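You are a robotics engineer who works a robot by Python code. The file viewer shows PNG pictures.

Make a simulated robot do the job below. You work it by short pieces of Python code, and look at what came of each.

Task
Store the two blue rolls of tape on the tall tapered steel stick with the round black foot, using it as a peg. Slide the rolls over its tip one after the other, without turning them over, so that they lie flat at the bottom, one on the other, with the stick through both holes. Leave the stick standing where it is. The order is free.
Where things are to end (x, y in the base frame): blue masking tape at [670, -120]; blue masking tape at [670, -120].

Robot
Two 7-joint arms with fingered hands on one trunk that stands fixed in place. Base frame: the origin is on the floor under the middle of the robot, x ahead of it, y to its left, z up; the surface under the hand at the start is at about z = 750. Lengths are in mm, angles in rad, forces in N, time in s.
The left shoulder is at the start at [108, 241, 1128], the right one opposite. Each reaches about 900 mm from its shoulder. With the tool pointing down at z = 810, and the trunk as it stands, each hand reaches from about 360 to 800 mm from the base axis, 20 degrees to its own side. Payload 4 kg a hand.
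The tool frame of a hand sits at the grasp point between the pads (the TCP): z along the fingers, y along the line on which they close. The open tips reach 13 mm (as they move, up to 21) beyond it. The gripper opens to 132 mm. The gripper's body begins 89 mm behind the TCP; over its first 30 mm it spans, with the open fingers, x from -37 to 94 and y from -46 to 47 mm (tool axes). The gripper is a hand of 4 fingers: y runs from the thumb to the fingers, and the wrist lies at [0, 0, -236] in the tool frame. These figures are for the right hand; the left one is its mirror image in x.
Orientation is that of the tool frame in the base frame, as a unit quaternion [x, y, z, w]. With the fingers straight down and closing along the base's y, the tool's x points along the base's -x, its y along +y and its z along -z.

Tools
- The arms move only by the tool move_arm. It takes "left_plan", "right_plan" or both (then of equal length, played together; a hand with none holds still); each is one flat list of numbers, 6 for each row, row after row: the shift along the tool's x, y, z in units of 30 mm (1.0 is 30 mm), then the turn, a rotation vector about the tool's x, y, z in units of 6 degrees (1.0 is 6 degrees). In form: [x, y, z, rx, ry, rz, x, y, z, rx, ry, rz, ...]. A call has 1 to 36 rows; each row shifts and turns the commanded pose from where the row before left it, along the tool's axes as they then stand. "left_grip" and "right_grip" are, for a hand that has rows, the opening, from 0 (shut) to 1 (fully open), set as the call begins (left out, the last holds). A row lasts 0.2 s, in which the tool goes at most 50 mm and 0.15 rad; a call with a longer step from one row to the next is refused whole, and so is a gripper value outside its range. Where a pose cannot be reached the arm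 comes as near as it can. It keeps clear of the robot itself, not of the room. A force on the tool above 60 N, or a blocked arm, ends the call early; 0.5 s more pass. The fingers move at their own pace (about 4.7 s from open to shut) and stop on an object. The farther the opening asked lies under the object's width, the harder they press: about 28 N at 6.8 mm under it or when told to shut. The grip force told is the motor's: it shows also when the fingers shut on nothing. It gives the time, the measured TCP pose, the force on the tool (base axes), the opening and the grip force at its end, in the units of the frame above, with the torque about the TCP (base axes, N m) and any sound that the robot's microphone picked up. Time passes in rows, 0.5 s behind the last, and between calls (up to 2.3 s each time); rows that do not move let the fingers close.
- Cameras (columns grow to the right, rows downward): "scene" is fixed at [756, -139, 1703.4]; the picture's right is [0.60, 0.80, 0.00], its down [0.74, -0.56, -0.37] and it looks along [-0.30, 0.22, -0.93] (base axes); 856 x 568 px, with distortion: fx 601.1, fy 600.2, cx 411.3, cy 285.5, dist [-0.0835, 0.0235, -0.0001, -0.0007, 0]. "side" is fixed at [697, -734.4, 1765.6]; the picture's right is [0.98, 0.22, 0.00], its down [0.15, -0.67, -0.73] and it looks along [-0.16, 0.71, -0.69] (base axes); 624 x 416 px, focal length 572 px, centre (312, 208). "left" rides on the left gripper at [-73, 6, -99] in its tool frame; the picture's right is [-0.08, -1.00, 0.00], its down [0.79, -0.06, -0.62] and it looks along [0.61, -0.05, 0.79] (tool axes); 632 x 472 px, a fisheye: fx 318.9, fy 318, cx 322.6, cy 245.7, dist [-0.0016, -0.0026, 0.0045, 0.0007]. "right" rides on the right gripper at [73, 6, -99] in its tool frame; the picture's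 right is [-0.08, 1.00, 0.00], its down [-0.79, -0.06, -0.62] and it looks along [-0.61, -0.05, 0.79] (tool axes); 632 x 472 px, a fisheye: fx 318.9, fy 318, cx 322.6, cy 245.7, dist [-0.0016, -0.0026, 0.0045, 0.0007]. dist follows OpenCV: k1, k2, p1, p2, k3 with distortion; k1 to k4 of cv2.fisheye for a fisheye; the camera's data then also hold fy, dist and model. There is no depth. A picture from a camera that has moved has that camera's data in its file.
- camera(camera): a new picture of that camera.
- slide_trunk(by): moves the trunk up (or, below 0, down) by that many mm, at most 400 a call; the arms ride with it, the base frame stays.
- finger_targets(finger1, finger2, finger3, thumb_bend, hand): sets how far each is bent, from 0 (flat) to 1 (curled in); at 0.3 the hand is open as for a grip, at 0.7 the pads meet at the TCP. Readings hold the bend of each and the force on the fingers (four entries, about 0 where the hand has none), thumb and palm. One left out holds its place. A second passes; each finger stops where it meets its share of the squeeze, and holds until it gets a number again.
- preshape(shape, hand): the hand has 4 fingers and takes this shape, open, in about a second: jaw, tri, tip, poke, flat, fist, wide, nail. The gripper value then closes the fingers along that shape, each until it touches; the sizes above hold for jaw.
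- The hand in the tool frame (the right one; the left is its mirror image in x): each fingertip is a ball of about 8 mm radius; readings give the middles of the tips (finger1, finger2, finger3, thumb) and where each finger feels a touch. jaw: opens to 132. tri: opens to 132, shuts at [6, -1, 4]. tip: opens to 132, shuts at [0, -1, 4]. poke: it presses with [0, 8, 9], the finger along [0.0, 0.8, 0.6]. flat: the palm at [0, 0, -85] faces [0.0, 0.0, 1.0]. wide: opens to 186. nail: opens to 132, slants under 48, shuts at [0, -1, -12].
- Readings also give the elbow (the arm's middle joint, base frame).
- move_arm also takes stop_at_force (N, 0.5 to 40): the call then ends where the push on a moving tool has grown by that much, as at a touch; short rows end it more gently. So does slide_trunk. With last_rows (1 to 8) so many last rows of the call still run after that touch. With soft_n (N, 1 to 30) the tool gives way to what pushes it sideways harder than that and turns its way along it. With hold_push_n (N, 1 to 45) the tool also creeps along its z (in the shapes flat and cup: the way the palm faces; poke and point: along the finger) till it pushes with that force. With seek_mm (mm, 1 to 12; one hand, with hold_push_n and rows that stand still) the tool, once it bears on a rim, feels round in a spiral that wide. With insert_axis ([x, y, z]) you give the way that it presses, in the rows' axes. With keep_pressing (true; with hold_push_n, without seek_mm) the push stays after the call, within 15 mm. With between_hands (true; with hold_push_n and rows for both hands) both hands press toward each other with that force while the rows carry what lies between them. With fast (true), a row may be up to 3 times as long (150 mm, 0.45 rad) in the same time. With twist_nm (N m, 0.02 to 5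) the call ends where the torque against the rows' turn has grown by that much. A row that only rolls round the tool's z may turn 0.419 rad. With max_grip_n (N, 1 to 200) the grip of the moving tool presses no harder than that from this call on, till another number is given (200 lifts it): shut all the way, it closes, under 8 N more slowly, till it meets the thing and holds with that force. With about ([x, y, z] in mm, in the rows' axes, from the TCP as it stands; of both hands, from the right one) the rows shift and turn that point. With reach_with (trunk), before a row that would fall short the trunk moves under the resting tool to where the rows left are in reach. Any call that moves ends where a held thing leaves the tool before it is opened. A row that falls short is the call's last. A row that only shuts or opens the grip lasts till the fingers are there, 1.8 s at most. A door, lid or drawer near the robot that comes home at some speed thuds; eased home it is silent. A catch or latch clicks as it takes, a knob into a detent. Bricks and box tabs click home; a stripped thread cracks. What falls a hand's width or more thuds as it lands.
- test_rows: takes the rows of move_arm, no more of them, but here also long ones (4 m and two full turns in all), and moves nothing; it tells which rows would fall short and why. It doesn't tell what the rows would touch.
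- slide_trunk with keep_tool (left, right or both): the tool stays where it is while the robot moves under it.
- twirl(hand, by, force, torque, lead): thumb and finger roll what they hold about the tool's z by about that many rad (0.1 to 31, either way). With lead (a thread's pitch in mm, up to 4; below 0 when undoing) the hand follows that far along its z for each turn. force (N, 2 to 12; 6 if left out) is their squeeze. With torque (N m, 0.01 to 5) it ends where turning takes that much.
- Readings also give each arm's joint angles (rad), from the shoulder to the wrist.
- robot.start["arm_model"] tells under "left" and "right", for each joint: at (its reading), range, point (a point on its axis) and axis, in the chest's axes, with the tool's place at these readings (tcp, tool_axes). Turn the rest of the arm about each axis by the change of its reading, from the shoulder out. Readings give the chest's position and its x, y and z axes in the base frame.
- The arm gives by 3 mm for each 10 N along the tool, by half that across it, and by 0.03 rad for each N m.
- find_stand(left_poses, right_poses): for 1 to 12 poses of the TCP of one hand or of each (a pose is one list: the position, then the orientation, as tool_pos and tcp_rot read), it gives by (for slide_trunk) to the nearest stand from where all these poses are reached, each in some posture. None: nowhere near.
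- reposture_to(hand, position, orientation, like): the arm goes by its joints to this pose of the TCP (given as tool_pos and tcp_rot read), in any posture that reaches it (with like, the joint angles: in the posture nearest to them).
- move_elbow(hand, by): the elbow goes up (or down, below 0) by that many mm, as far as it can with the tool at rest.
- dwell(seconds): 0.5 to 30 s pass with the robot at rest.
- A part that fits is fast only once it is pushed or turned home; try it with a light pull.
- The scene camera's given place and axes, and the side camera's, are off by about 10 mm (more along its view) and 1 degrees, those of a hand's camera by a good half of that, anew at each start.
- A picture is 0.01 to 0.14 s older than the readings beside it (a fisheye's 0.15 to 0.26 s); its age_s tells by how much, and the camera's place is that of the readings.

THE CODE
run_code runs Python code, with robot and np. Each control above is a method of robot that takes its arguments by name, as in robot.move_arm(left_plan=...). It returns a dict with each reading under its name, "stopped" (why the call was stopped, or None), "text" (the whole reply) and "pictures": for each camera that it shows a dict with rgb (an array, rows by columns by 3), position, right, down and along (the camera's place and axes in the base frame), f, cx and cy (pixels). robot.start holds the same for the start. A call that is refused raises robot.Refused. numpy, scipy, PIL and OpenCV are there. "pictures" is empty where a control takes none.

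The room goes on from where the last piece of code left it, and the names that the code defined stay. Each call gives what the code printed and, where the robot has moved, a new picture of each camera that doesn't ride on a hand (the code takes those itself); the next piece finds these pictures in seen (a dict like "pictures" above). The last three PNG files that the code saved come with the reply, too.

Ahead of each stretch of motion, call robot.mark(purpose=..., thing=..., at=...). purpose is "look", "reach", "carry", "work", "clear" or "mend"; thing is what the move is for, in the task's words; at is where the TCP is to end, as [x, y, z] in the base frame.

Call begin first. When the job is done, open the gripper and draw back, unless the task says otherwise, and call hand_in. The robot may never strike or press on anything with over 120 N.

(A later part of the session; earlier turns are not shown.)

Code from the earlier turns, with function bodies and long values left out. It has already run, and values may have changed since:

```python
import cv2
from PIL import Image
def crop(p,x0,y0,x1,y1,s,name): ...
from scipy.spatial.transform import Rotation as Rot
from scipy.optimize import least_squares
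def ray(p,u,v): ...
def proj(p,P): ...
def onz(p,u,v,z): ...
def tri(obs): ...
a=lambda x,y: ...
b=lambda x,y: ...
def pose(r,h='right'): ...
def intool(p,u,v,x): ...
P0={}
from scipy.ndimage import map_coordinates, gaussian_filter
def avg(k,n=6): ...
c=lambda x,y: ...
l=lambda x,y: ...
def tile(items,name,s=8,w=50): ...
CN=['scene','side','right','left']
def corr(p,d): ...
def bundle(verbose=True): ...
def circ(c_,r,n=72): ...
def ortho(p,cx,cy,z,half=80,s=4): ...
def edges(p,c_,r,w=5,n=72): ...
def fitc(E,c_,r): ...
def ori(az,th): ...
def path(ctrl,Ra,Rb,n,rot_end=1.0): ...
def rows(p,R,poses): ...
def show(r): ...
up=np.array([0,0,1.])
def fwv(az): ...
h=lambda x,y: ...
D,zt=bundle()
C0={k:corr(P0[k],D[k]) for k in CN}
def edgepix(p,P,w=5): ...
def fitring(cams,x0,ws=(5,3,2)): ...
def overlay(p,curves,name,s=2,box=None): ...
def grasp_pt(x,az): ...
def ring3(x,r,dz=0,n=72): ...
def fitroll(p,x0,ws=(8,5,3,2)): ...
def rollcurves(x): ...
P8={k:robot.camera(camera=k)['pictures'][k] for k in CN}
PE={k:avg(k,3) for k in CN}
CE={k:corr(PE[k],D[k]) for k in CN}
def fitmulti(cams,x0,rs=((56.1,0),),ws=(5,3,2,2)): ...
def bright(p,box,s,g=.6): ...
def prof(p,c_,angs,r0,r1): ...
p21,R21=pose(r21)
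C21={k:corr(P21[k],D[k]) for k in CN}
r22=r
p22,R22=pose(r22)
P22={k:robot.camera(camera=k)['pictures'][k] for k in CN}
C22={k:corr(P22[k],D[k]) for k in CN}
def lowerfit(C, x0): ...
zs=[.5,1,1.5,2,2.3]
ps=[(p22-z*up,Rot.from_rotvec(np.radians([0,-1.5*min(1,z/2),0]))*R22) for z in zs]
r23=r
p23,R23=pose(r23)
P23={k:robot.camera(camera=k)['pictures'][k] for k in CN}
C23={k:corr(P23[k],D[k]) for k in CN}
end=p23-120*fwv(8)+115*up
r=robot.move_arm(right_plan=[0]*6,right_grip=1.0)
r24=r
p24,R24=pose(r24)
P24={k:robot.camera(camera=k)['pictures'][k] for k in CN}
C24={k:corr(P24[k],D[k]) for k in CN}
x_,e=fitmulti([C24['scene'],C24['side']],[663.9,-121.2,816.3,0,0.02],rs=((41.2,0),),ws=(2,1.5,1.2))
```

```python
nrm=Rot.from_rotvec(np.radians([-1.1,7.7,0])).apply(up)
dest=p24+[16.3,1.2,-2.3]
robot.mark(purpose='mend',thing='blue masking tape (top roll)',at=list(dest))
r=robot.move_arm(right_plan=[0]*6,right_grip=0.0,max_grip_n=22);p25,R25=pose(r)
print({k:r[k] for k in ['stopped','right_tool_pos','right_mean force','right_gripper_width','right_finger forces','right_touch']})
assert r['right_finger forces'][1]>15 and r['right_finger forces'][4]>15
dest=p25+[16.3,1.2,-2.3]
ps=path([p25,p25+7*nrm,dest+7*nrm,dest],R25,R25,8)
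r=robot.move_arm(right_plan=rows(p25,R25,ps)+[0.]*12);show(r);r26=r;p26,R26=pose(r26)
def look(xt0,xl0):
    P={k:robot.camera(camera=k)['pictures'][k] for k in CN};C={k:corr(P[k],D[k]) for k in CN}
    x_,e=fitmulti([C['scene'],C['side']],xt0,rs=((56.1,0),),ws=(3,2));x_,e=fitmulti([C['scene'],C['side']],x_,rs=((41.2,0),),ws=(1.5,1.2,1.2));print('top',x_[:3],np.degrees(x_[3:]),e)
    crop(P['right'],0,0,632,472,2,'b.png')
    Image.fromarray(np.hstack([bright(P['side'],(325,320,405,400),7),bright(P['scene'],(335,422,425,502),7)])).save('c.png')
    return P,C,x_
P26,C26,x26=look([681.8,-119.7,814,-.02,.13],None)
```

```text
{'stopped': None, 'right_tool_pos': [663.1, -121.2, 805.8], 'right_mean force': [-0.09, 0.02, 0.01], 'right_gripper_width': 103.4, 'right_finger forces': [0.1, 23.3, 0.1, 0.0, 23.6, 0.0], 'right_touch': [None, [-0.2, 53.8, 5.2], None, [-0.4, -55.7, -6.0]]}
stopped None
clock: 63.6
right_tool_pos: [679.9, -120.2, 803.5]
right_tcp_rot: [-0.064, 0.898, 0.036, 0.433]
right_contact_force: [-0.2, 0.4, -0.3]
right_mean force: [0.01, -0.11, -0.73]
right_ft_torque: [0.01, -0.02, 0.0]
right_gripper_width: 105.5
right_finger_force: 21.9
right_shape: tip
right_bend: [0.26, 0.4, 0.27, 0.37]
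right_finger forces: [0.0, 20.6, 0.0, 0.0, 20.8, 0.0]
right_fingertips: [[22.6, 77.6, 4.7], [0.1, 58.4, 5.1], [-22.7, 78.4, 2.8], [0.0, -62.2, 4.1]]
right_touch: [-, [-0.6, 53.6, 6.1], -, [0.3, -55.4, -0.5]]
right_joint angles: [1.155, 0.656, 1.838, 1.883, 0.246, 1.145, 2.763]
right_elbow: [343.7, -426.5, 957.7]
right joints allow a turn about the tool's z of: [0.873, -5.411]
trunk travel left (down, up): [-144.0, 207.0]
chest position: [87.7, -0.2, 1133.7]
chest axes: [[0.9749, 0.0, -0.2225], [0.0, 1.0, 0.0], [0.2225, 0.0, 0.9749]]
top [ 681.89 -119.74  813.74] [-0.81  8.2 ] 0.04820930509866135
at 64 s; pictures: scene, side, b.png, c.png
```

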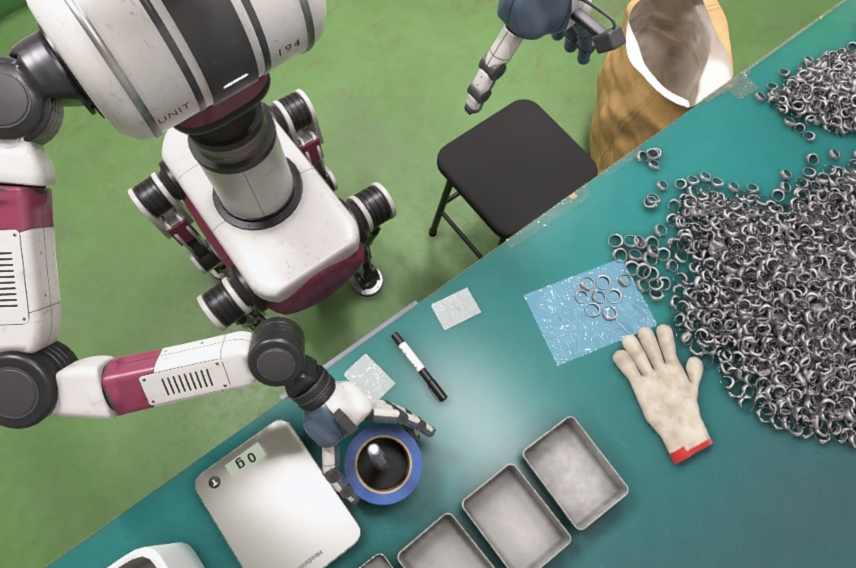

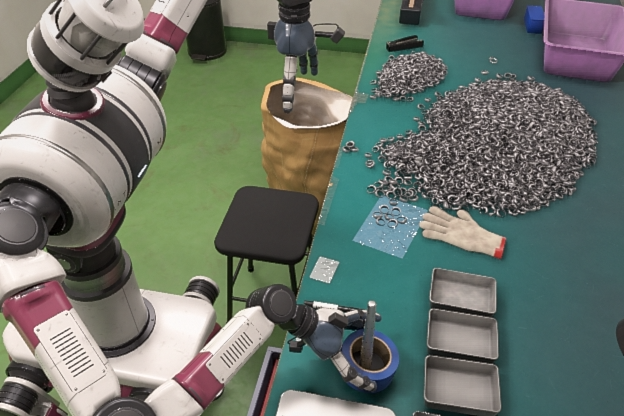

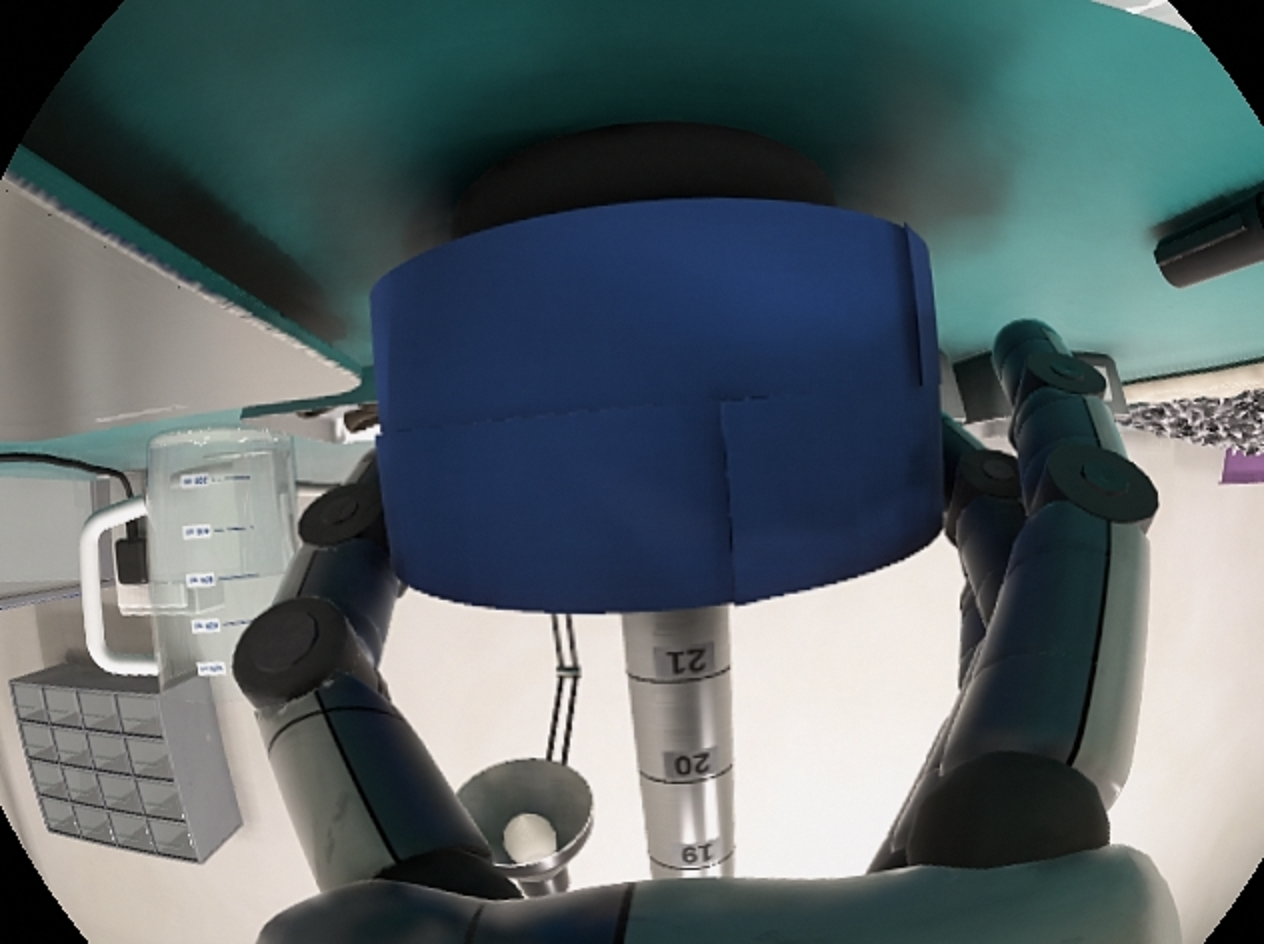

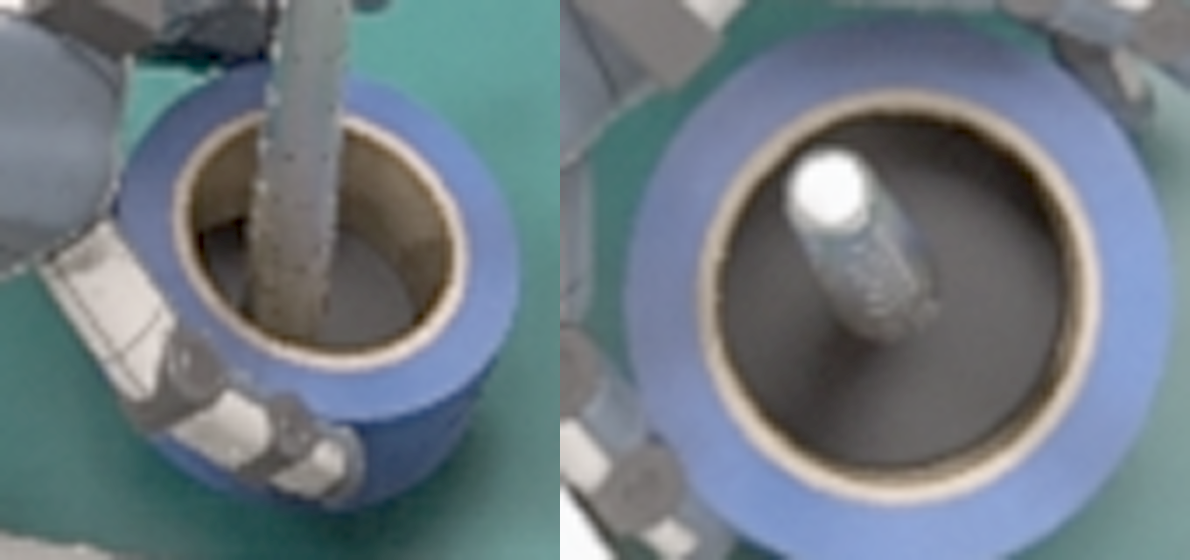

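```python
Image.fromarray(bright(P26['right'],(0,60,240,240),5,.7)).save('a.png')
Image.fromarray(bright(PE['scene'],(290,440,380,540),9,1)).save('b.png')
for z in (765,770,775,780):
    print(z,'scene',onz(CE['scene'],343.5,503,z)[:2],'hand low',onz(C26['right'],*h(300,337),z)[:2],onz(C26['right'],*h(150,245),z)[:2],'hand high',onz(CE['right'],*h(466,200),z)[:2],'side',onz(CE['side'],345,398,z)[:2])
```

```text
765 scene [ 689.18 -200.12] hand low [ 685.98 -200.72] [ 625.36 -200.68] hand high [ 673.87 -198.84] side [ 646.67 -196.1 ]
770 scene [ 689.53 -199.71] hand low [ 670.28 -193.32] [ 616.57 -193.29] hand high [ 667.31 -199.01] side [ 646.95 -198.78]
775 scene [ 689.89 -199.31] hand low [ 654.57 -185.92] [ 607.78 -185.89] hand high [ 660.75 -199.18] side [ 647.22 -201.47]
780 scene [ 690.24 -198.9 ] hand low [ 638.87 -178.53] [ 598.98 -178.5 ] hand high [ 654.2  -199.35] side [ 647.5  -204.15]
at 64 s; pictures: a.png, b.png
```

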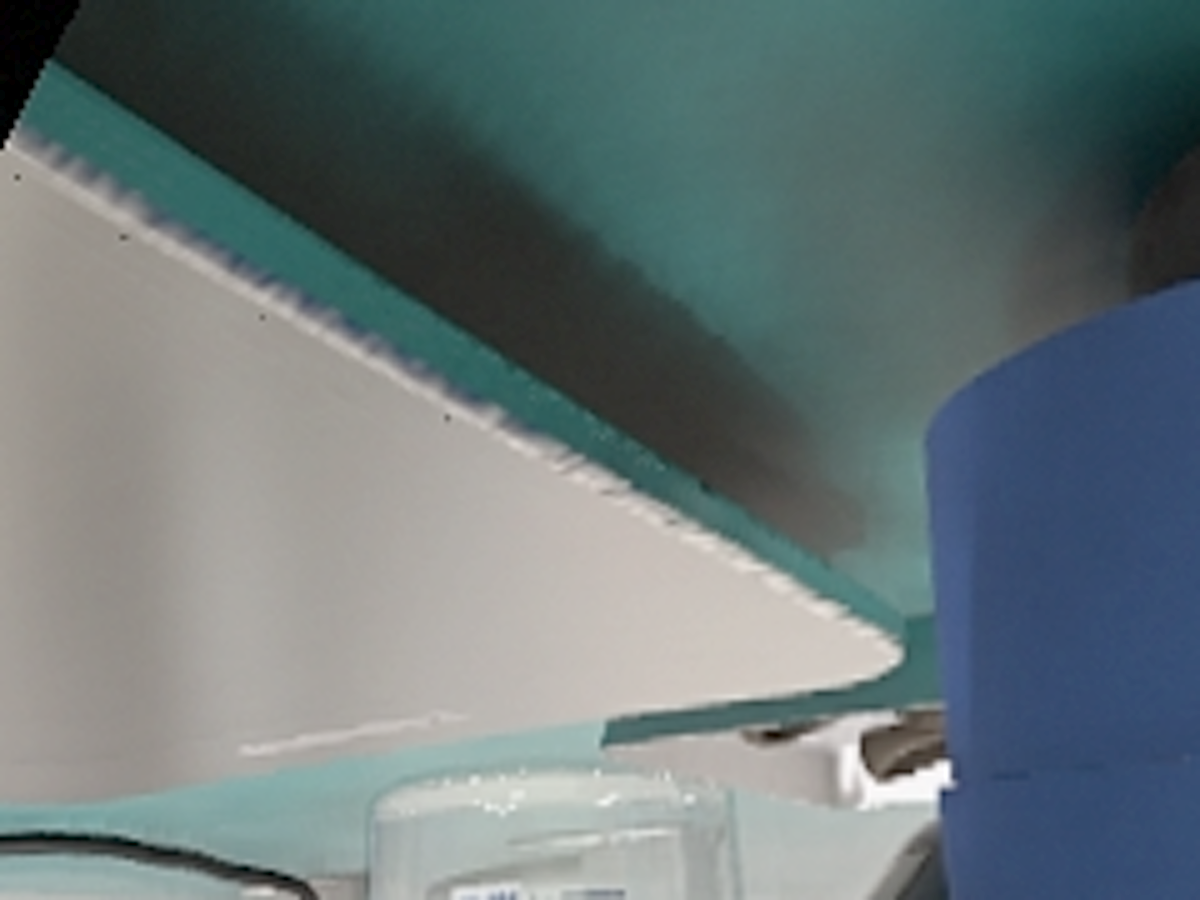

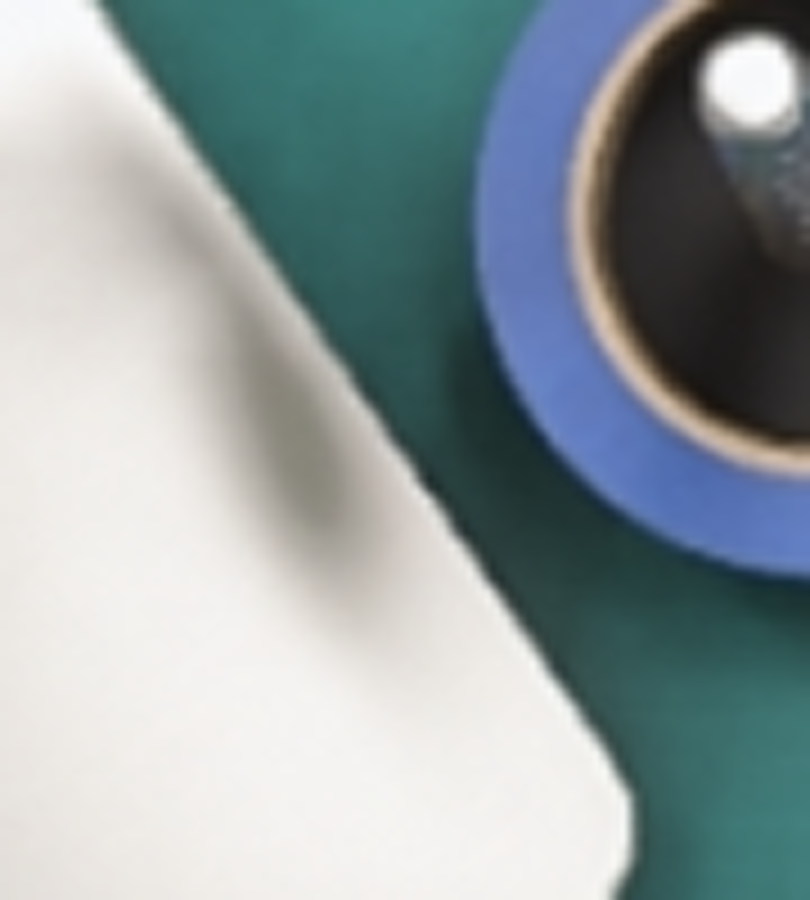

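```python
GL=np.array([668.6,-121.9,781.3]);OG2=Rot.from_rotvec(np.radians(.3)*fwv(9))*ori(9,45)
robot.mark(purpose='mend',thing='blue masking tape (lower roll)',at=list(GL))
r=robot.move_arm(right_plan=[0]*6,right_grip=1.0);p27,R27=pose(r)
assert r['right_gripper_width']>126 and max(r['right_finger forces'])<1
r=robot.move_arm(right_plan=rows(p27,R27,path([p27,p27+[-9,-1.3,-6],GL],R27,OG2,6)));show(r);r28=r;p28,R28=pose(r28)
P28,C28,x28=look(x26,None)
Image.fromarray(bright(avg('right',4),(190,90,470,200),5,.4)).save('a.png')
```

```text
stopped None
clock: 66.8
right_tool_pos: [668.9, -122.5, 783.4]
right_tcp_rot: [-0.071, 0.92, 0.033, 0.384]
right_contact_force: [-0.5, 0.6, 0.1]
right_ft_torque: [0.0, -0.02, -0.02]
right_gripper_width: 132.1
right_finger_force: 0.0
right_shape: tip
right_bend: [0.0, 0.3, 0.0, 0.3]
right_finger forces: [0.1, 0.1, 0.0, 0.0, 0.0, 0.1]
right_fingertips: [[23.2, 102.2, -12.7], [0.0, 73.6, 5.0], [-22.8, 103.0, -11.6], [-0.4, -76.2, 4.3]]
right_joint angles: [1.169, 0.651, 1.824, 1.859, 0.361, 1.162, 2.714]
right_elbow: [348.6, -428.7, 966.4]
right joints allow a turn about the tool's z of: [0.873, -5.585]
trunk travel left (down, up): [-144.0, 207.0]
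chest position: [87.6, -0.2, 1133.7]
chest axes: [[0.9749, 0.0, -0.2225], [0.0, 1.0, 0.0], [0.2225, 0.0, 0.9749]]
top [ 681.87 -119.81  813.79] [-0.42  8.69] 0.04922824127027757
at 67 s; pictures: scene, side, b.png, c.png, a.png
```

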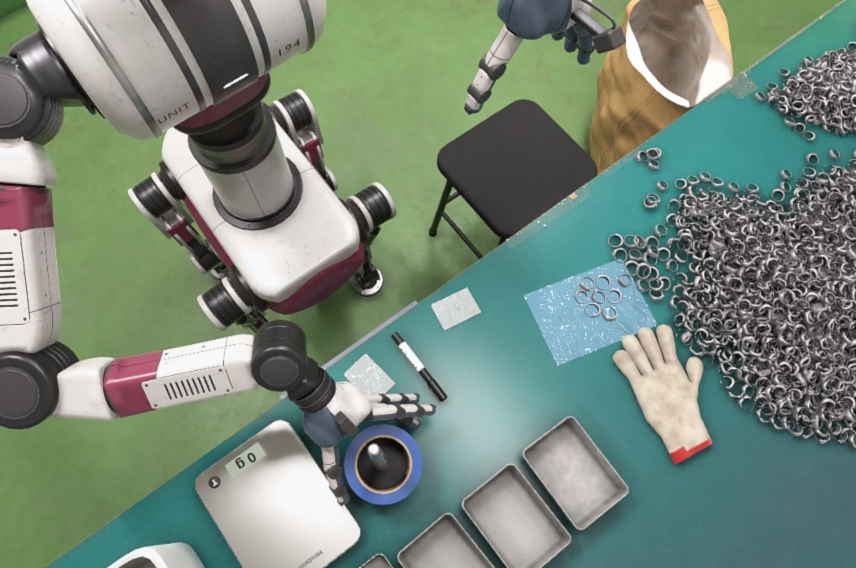

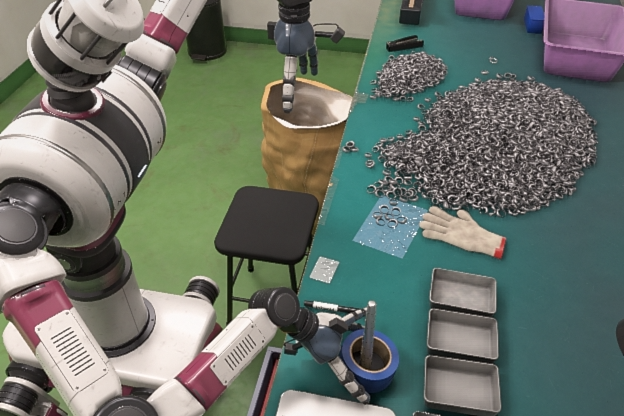

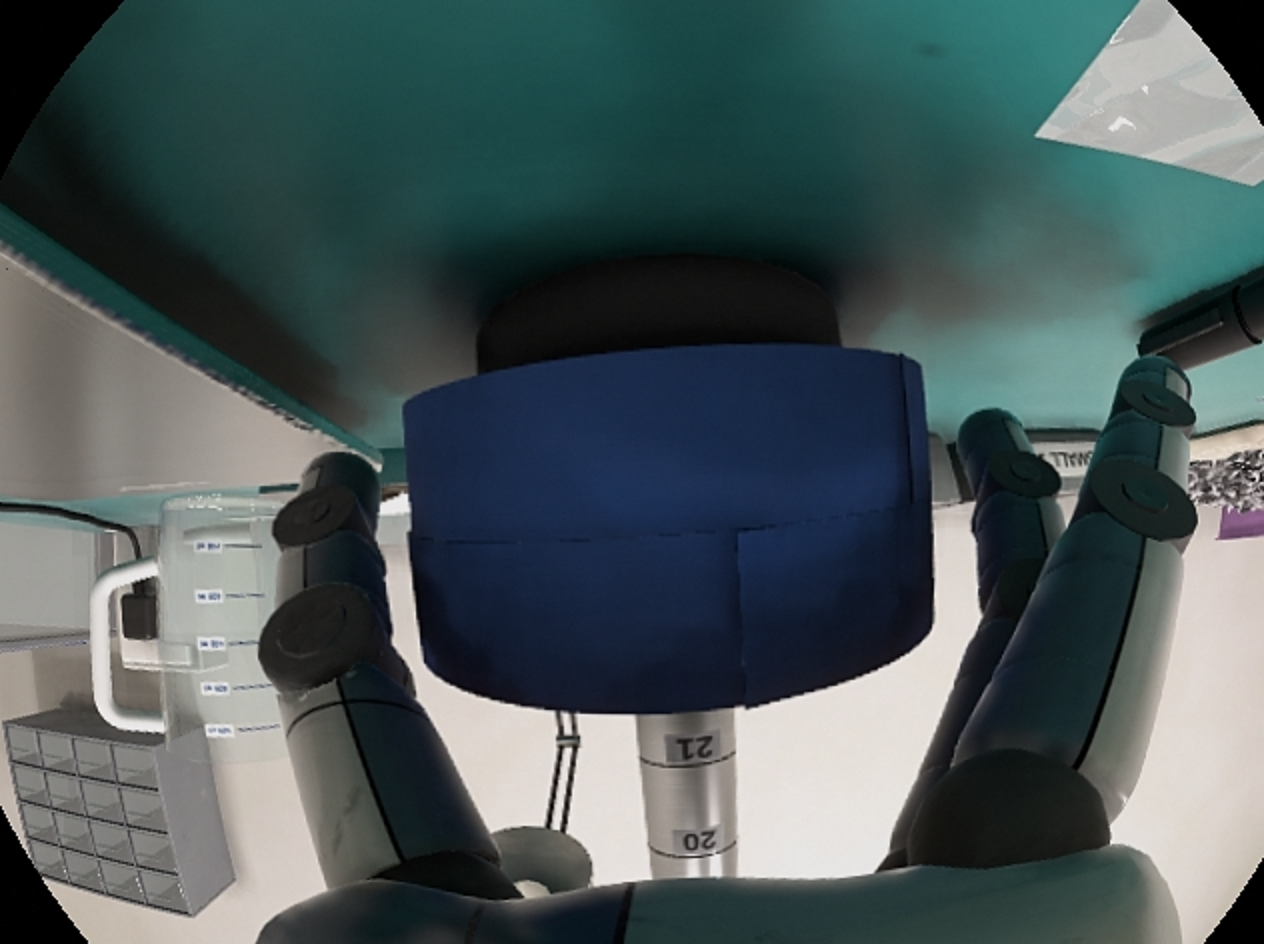

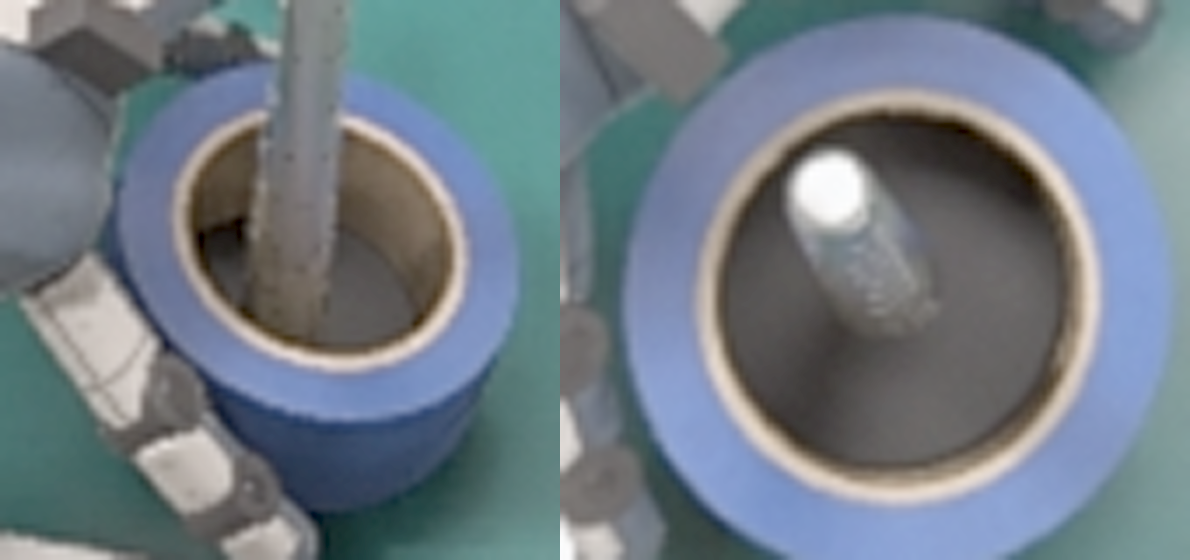

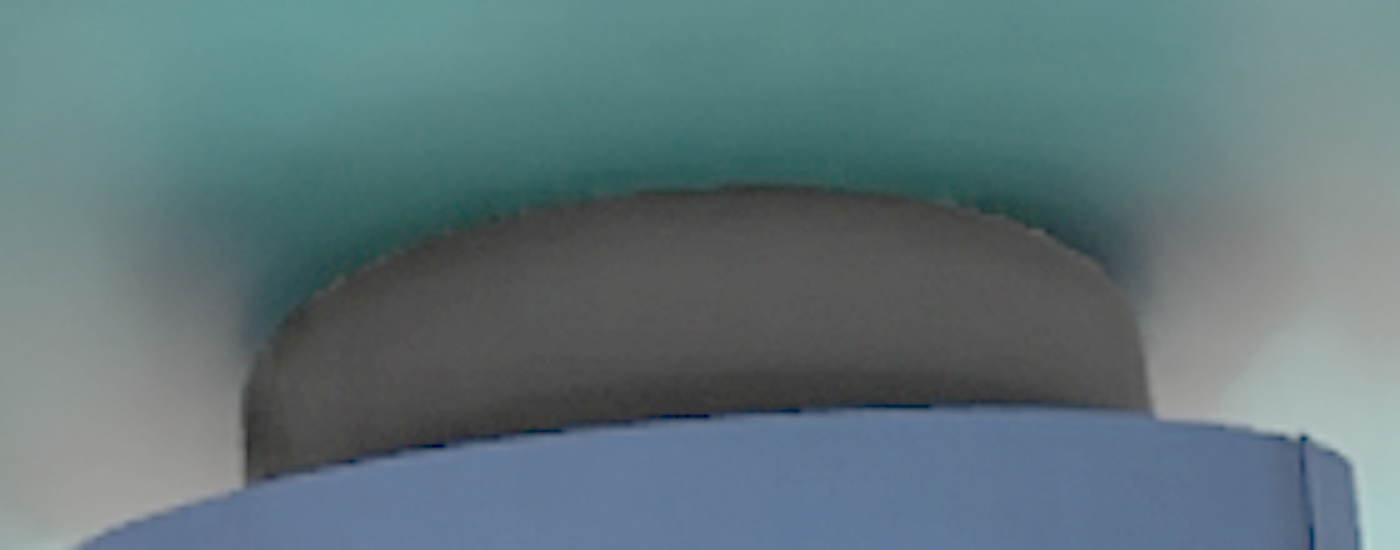

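```python
cc=corr(avg('right',4),D['right'])
def sil(p,u,v,w=5):
    xs=np.arange(u-w,u+w,.05).astype(np.float32);im=p['rgb'].astype(np.float32)
    val=np.mean([cv2.remap(im,xs[None],np.full((1,len(xs)),v+d,np.float32),cv2.INTER_CUBIC)[0] for d in (-1,0,1)],0)
    g=np.linalg.norm(gaussian_filter(val,(12,0),order=(1,0),mode='nearest'),axis=1);u=xs[g.argmax()]
    d=ray(p,u,v);return np.arctan2(d[1],d[0])
for n,L,Rr,rad in [('foot',(238.5,181),(419.5,168),40),('foot2',(238.5,172),(418.5,160),40),('roll low',(201.5,207),(462,189),56.1),('roll mid',(204,260),(465,245),56.1)]:
    a1,a2=sil(cc,*L),sil(cc,*Rr);dist=rad/np.sin((a2-a1)/2);am=(a1+a2)/2
    print(n,np.degrees([a1,a2]),dist,cc['position'][:2]+dist*np.array([np.cos(am),np.sin(am)]))
for v,dia in [(381,21),(427,20)]:
    a1,a2=sil(cc,319.5 if v<400 else 325,v+3),sil(cc,367.5,v+3);am=(a1+a2)/2;dist=dia/2/np.sin((a2-a1)/2);print('stick',dist,cc['position'][:2]+dist*np.array([np.cos(am),np.sin(am)]))
print(cc['position'])
```

```text
foot [-9.03 25.29] 135.59923486287852 [ 672.57 -118.68]
foot2 [-9.15 25.32] 134.98365535294195 [ 671.98 -118.87]
roll low [-15.99  32.32] 137.10142454881614 [ 674.05 -118.39]
roll mid [-15.27  31.76] 140.6162320026102 [ 677.5  -117.69]
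stick 137.5549907584119 [ 674.48 -118.21]
stick 137.9049080701932 [ 674.8  -118.01]
[ 538.33 -137.86  801.58]
at 67 s; pictures: none, as the robot has not moved
```

```python
r=robot.move_arm(right_plan=[0]*6,right_grip=0.0,max_grip_n=22);p29,R29=pose(r)
print({k:r[k] for k in ['stopped','right_tool_pos','right_mean force','right_gripper_width','right_finger forces','right_touch']})
assert r['right_finger forces'][1]>15 and r['right_finger forces'][4]>15
P29,C29,x29=look(x28,None)
assert np.linalg.norm(x29[:3]-x28[:3])<3
tl=np.array([-.015,x29[4]-.006,0]);B=x29[:3]-Rot.from_rotvec(tl).apply(48.4*up);print('bottom centre',B)
Bt=np.array([673.6,-120.7,767.0]);ps=[]
for s in [.1,.25,.42,.6,.76,.9,1]:
    Q=Rot.from_rotvec(-s*tl);ps.append((B+s*(Bt-B)+Q.apply(p29-B),Q*R29))
robot.mark(purpose='mend',thing='blue masking tape (lower roll)',at=list(ps[-1][0]));print(ps[-1][0])
r=robot.move_arm(right_plan=rows(p29,R29,ps)+[0.]*12,stop_at_force=8);show(r);r30=r;p30,R30=pose(r30)
P30,C30,x30=look([674.5,-120.7,815.5,0,.02],None)
```

```text
{'stopped': None, 'right_tool_pos': [668.9, -122.4, 783.5], 'right_mean force': [-0.01, 0.16, 0.11], 'right_gripper_width': 103.0, 'right_finger forces': [0.1, 21.4, 0.0, 0.0, 21.0, 0.1], 'right_touch': [None, [0.3, 52.7, 5.9], None, [0.4, -55.0, 0.7]]}
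top [ 682.56 -119.29  813.74] [-0.63  9.01] 0.04947331296795693
bottom centre [ 675.27 -120.02  765.9 ]
[ 664.65 -123.34  783.4 ]
stopped None
clock: 70.9
right_tool_pos: [666.8, -122.5, 783.1]
right_tcp_rot: [-0.066, 0.89, 0.033, 0.451]
right_contact_force: [3.1, -0.5, 4.9]
right_mean force: [3.34, -0.19, 4.04]
right_ft_torque: [0.04, 0.01, -0.01]
right_gripper_width: 102.9
right_finger_force: 22.1
right_shape: tip
right_bend: [0.16, 0.4, 0.16, 0.39]
right_finger forces: [0.0, 21.1, 0.1, 0.0, 21.7, 0.1]
right_fingertips: [[23.2, 87.3, -0.3], [0.2, 58.8, 6.2], [-22.1, 87.8, -0.6], [0.5, -60.0, 4.0]]
right_touch: [-, [0.4, 54.4, 5.6], -, [0.1, -54.6, 0.8]]
right_joint angles: [1.035, 0.661, 1.881, 1.902, 0.112, 1.119, 2.768]
right_elbow: [323.0, -430.4, 939.4]
right joints allow a turn about the tool's z of: [0.873, -5.411]
trunk travel left (down, up): [-144.0, 207.0]
chest position: [87.6, -1.1, 1133.5]
chest axes: [[0.9753, 0.0, -0.2209], [0.0, 1.0, 0.0], [0.2209, 0.0, 0.9753]]
top [ 676.08 -120.15  815.56] [0.33 3.02] 0.05297021729160318
at 71 s; pictures: scene, side, b.png, c.png
```

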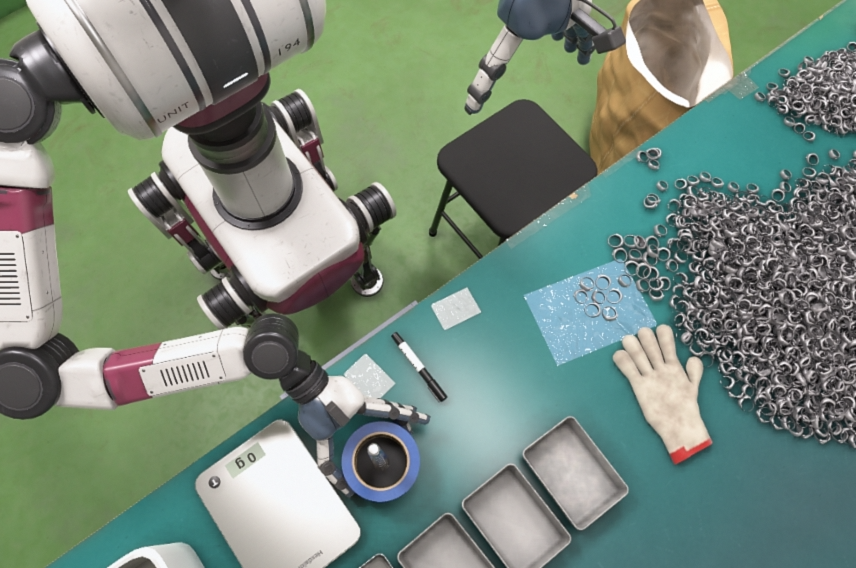

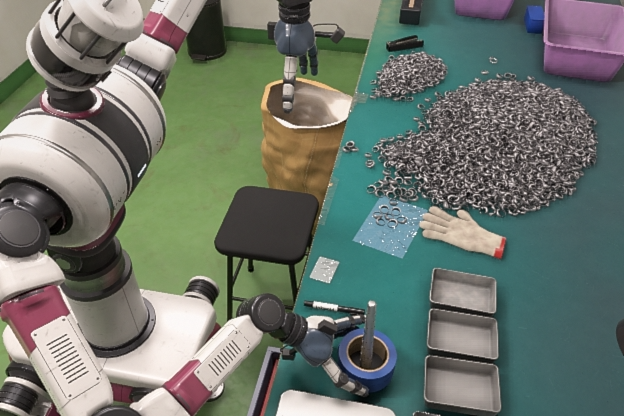

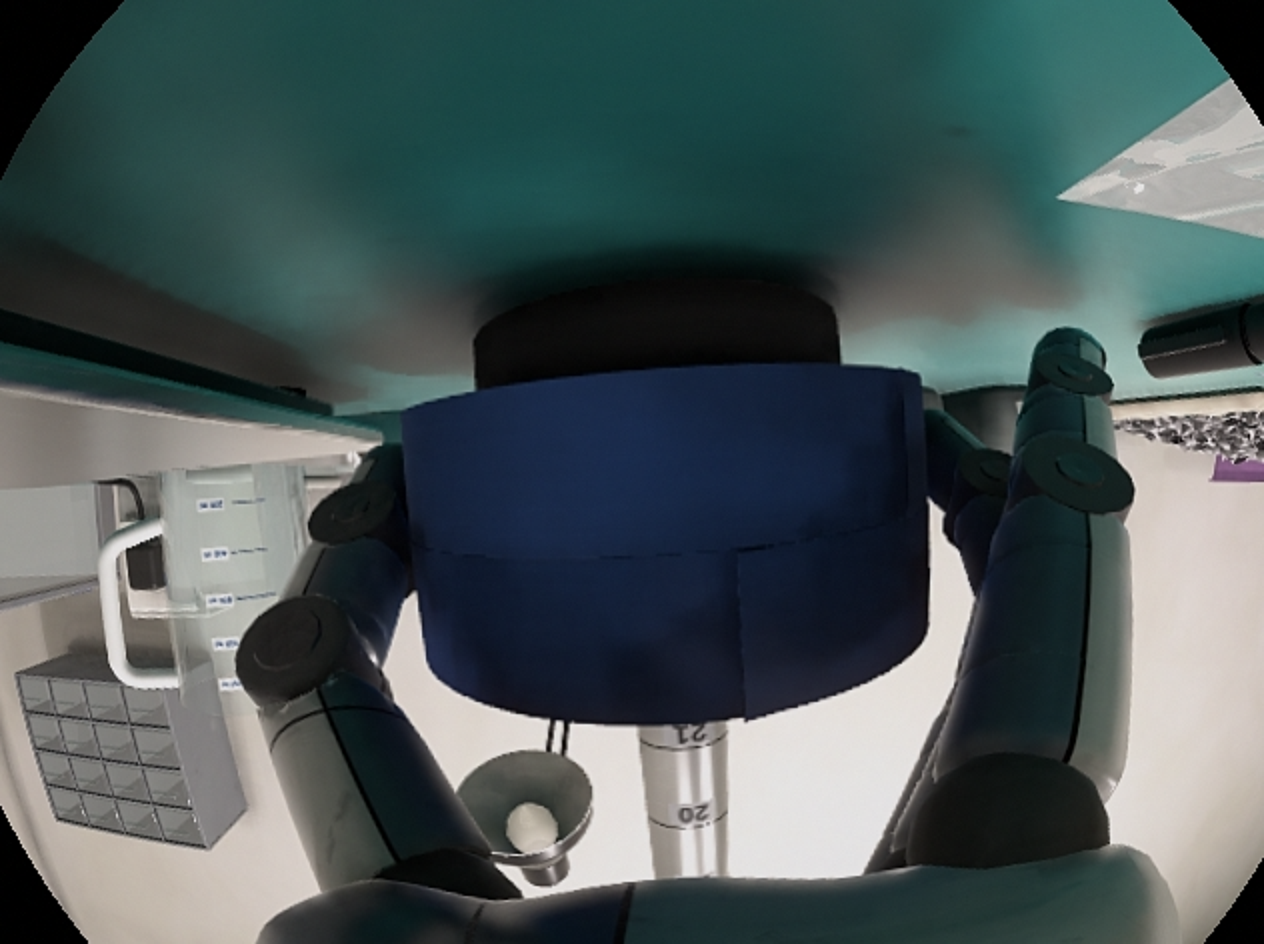

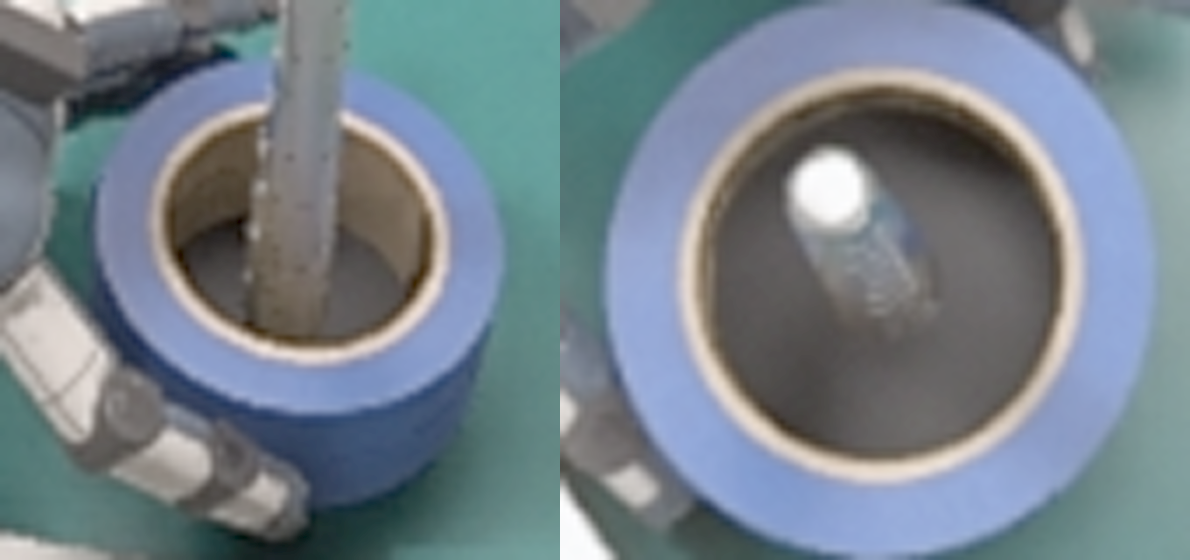

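```python
def silfit(cc,items):
    for n,L,Rr,rad in items:
        a1,a2=sil(cc,*L,w=3),sil(cc,*Rr,w=3);dist=rad/np.sin((a2-a1)/2);am=(a1+a2)/2
        print(n,np.degrees([a1,a2]),round(dist,2),cc['position'][:2]+dist*np.array([np.cos(am),np.sin(am)]))
pa=avg('right',5);cc=corr(pa,D['right'])
silfit(cc,[('foot',(237.5,187),(419.5,176),40),('foot2',(237,178),(418,164),40),('roll low',(200.5,209),(460,191),56.1)])
Image.fromarray(bright(pa,(180,120,480,230),4,.4)).save('a.png')
def tipc(p):
    im=p['rgb'][440:459,364:384].astype(float).min(2);w=np.clip(im-200,0,None);yy,xx=np.mgrid[440:459,364:384];return (w*xx).sum()/w.sum(),(w*yy).sum()/w.sum()
print([onz(C0['scene'],*tipc(Q['scene']),969)[:2] for Q in (P0,P8,PE,P28,P30)])
# side view into the hole, enlarged: first roll alone / tipped / now
Image.fromarray(np.hstack([bright(Q['side'],(348,332,388,382),11,.5) for Q in (P8,P28,P30)])).save('b.png')
```

```text
foot [-8.93 24.25] 140.09 [ 671.74 -119.67]
foot2 [-8.85 24.31] 140.16 [ 671.79 -119.5 ]
roll low [-15.79  31.29] 140.48 [ 672.1 -119.4]
[array([ 673.51, -119.04]), array([ 673.43, -119.46]), array([ 673.49, -119.59]), array([ 673.43, -119.45]), array([ 673.41, -119.45])]
at 71 s; pictures: a.png, b.png
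```

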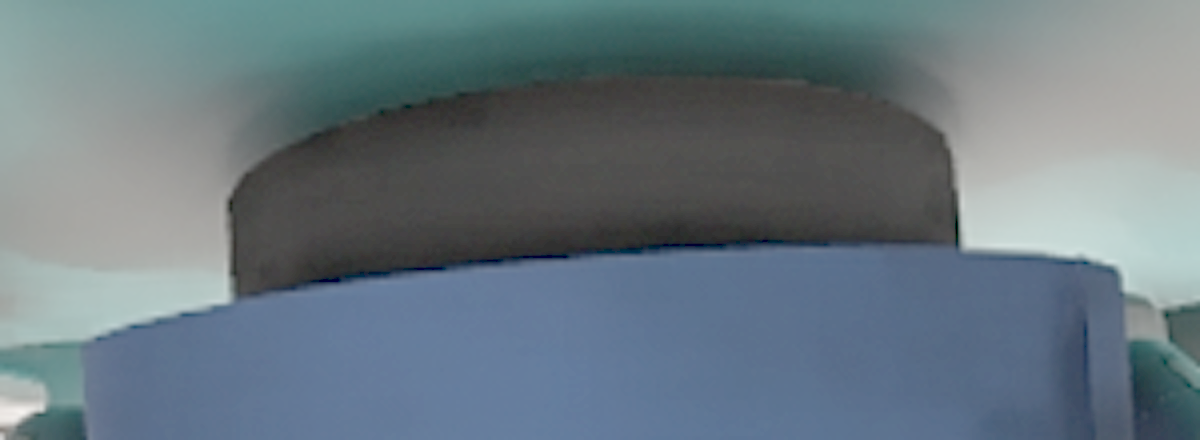

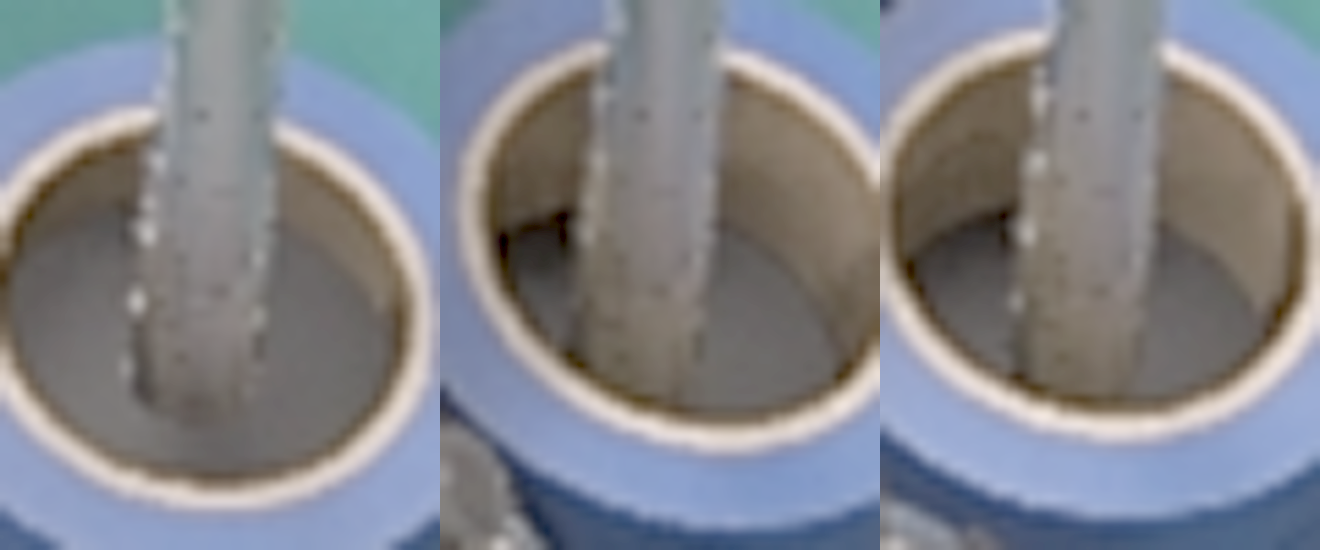

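```python
def about_pinch(p,R,shift,rot,ss):
    c_=p+R.apply([0,0,3.5]);o=[]
    for s in ss:
        Q=Rot.from_rotvec(s*np.radians(rot));o.append((c_+s*np.array(shift)+Q.apply(p-c_),Q*R))
    return o
r=robot.move_arm(right_plan=rows(p30,R30,about_pinch(p30,R30,[0,0,3],[0,-2.2,0],[.3,.7,1]))+[0.]*12);show(r);r31=r;p31,R31=pose(r31)
P31,C31,x31=look([673.8,-120.3,818,0,.0],None)
pa=avg('right',4);Image.fromarray(bright(pa,(180,120,480,230),4,.4)).save('a.png')
```

```text
stopped None
clock: 72.0
right_tool_pos: [664.4, -121.5, 782.7]
right_tcp_rot: [-0.07, 0.881, 0.032, 0.467]
right_contact_force: [1.1, -0.1, 0.1]
right_mean force: [0.3, -0.15, -0.08]
right_ft_torque: [-0.02, 0.05, -0.01]
right_gripper_width: 103.0
right_finger_force: 21.9
right_shape: tip
right_bend: [0.16, 0.4, 0.16, 0.39]
right_finger forces: [0.1, 21.3, 0.0, 0.0, 21.3, 0.0]
right_fingertips: [[23.2, 87.3, -0.3], [0.2, 58.8, 6.2], [-22.1, 87.8, -0.6], [0.5, -60.0, 4.0]]
right_touch: [-, [0.2, 53.7, 6.5], -, [0.0, -55.2, 0.7]]
right_joint angles: [0.995, 0.658, 1.909, 1.913, 0.051, 1.112, 2.763]
right_elbow: [318.2, -427.8, 929.2]
right joints allow a turn about the tool's z of: [0.873, -5.411]
trunk travel left (down, up): [-144.0, 207.0]
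chest position: [87.6, 0.7, 1133.3]
chest axes: [[0.9749, -0.0001, -0.2225], [0.0, 1.0, -0.0001], [0.2225, 0.0001, 0.9749]]
top [ 673.89 -119.52  816.02] [-0.14  0.77] 0.048250406936856324
at 72 s; pictures: scene, side, b.png, c.png, a.png
```

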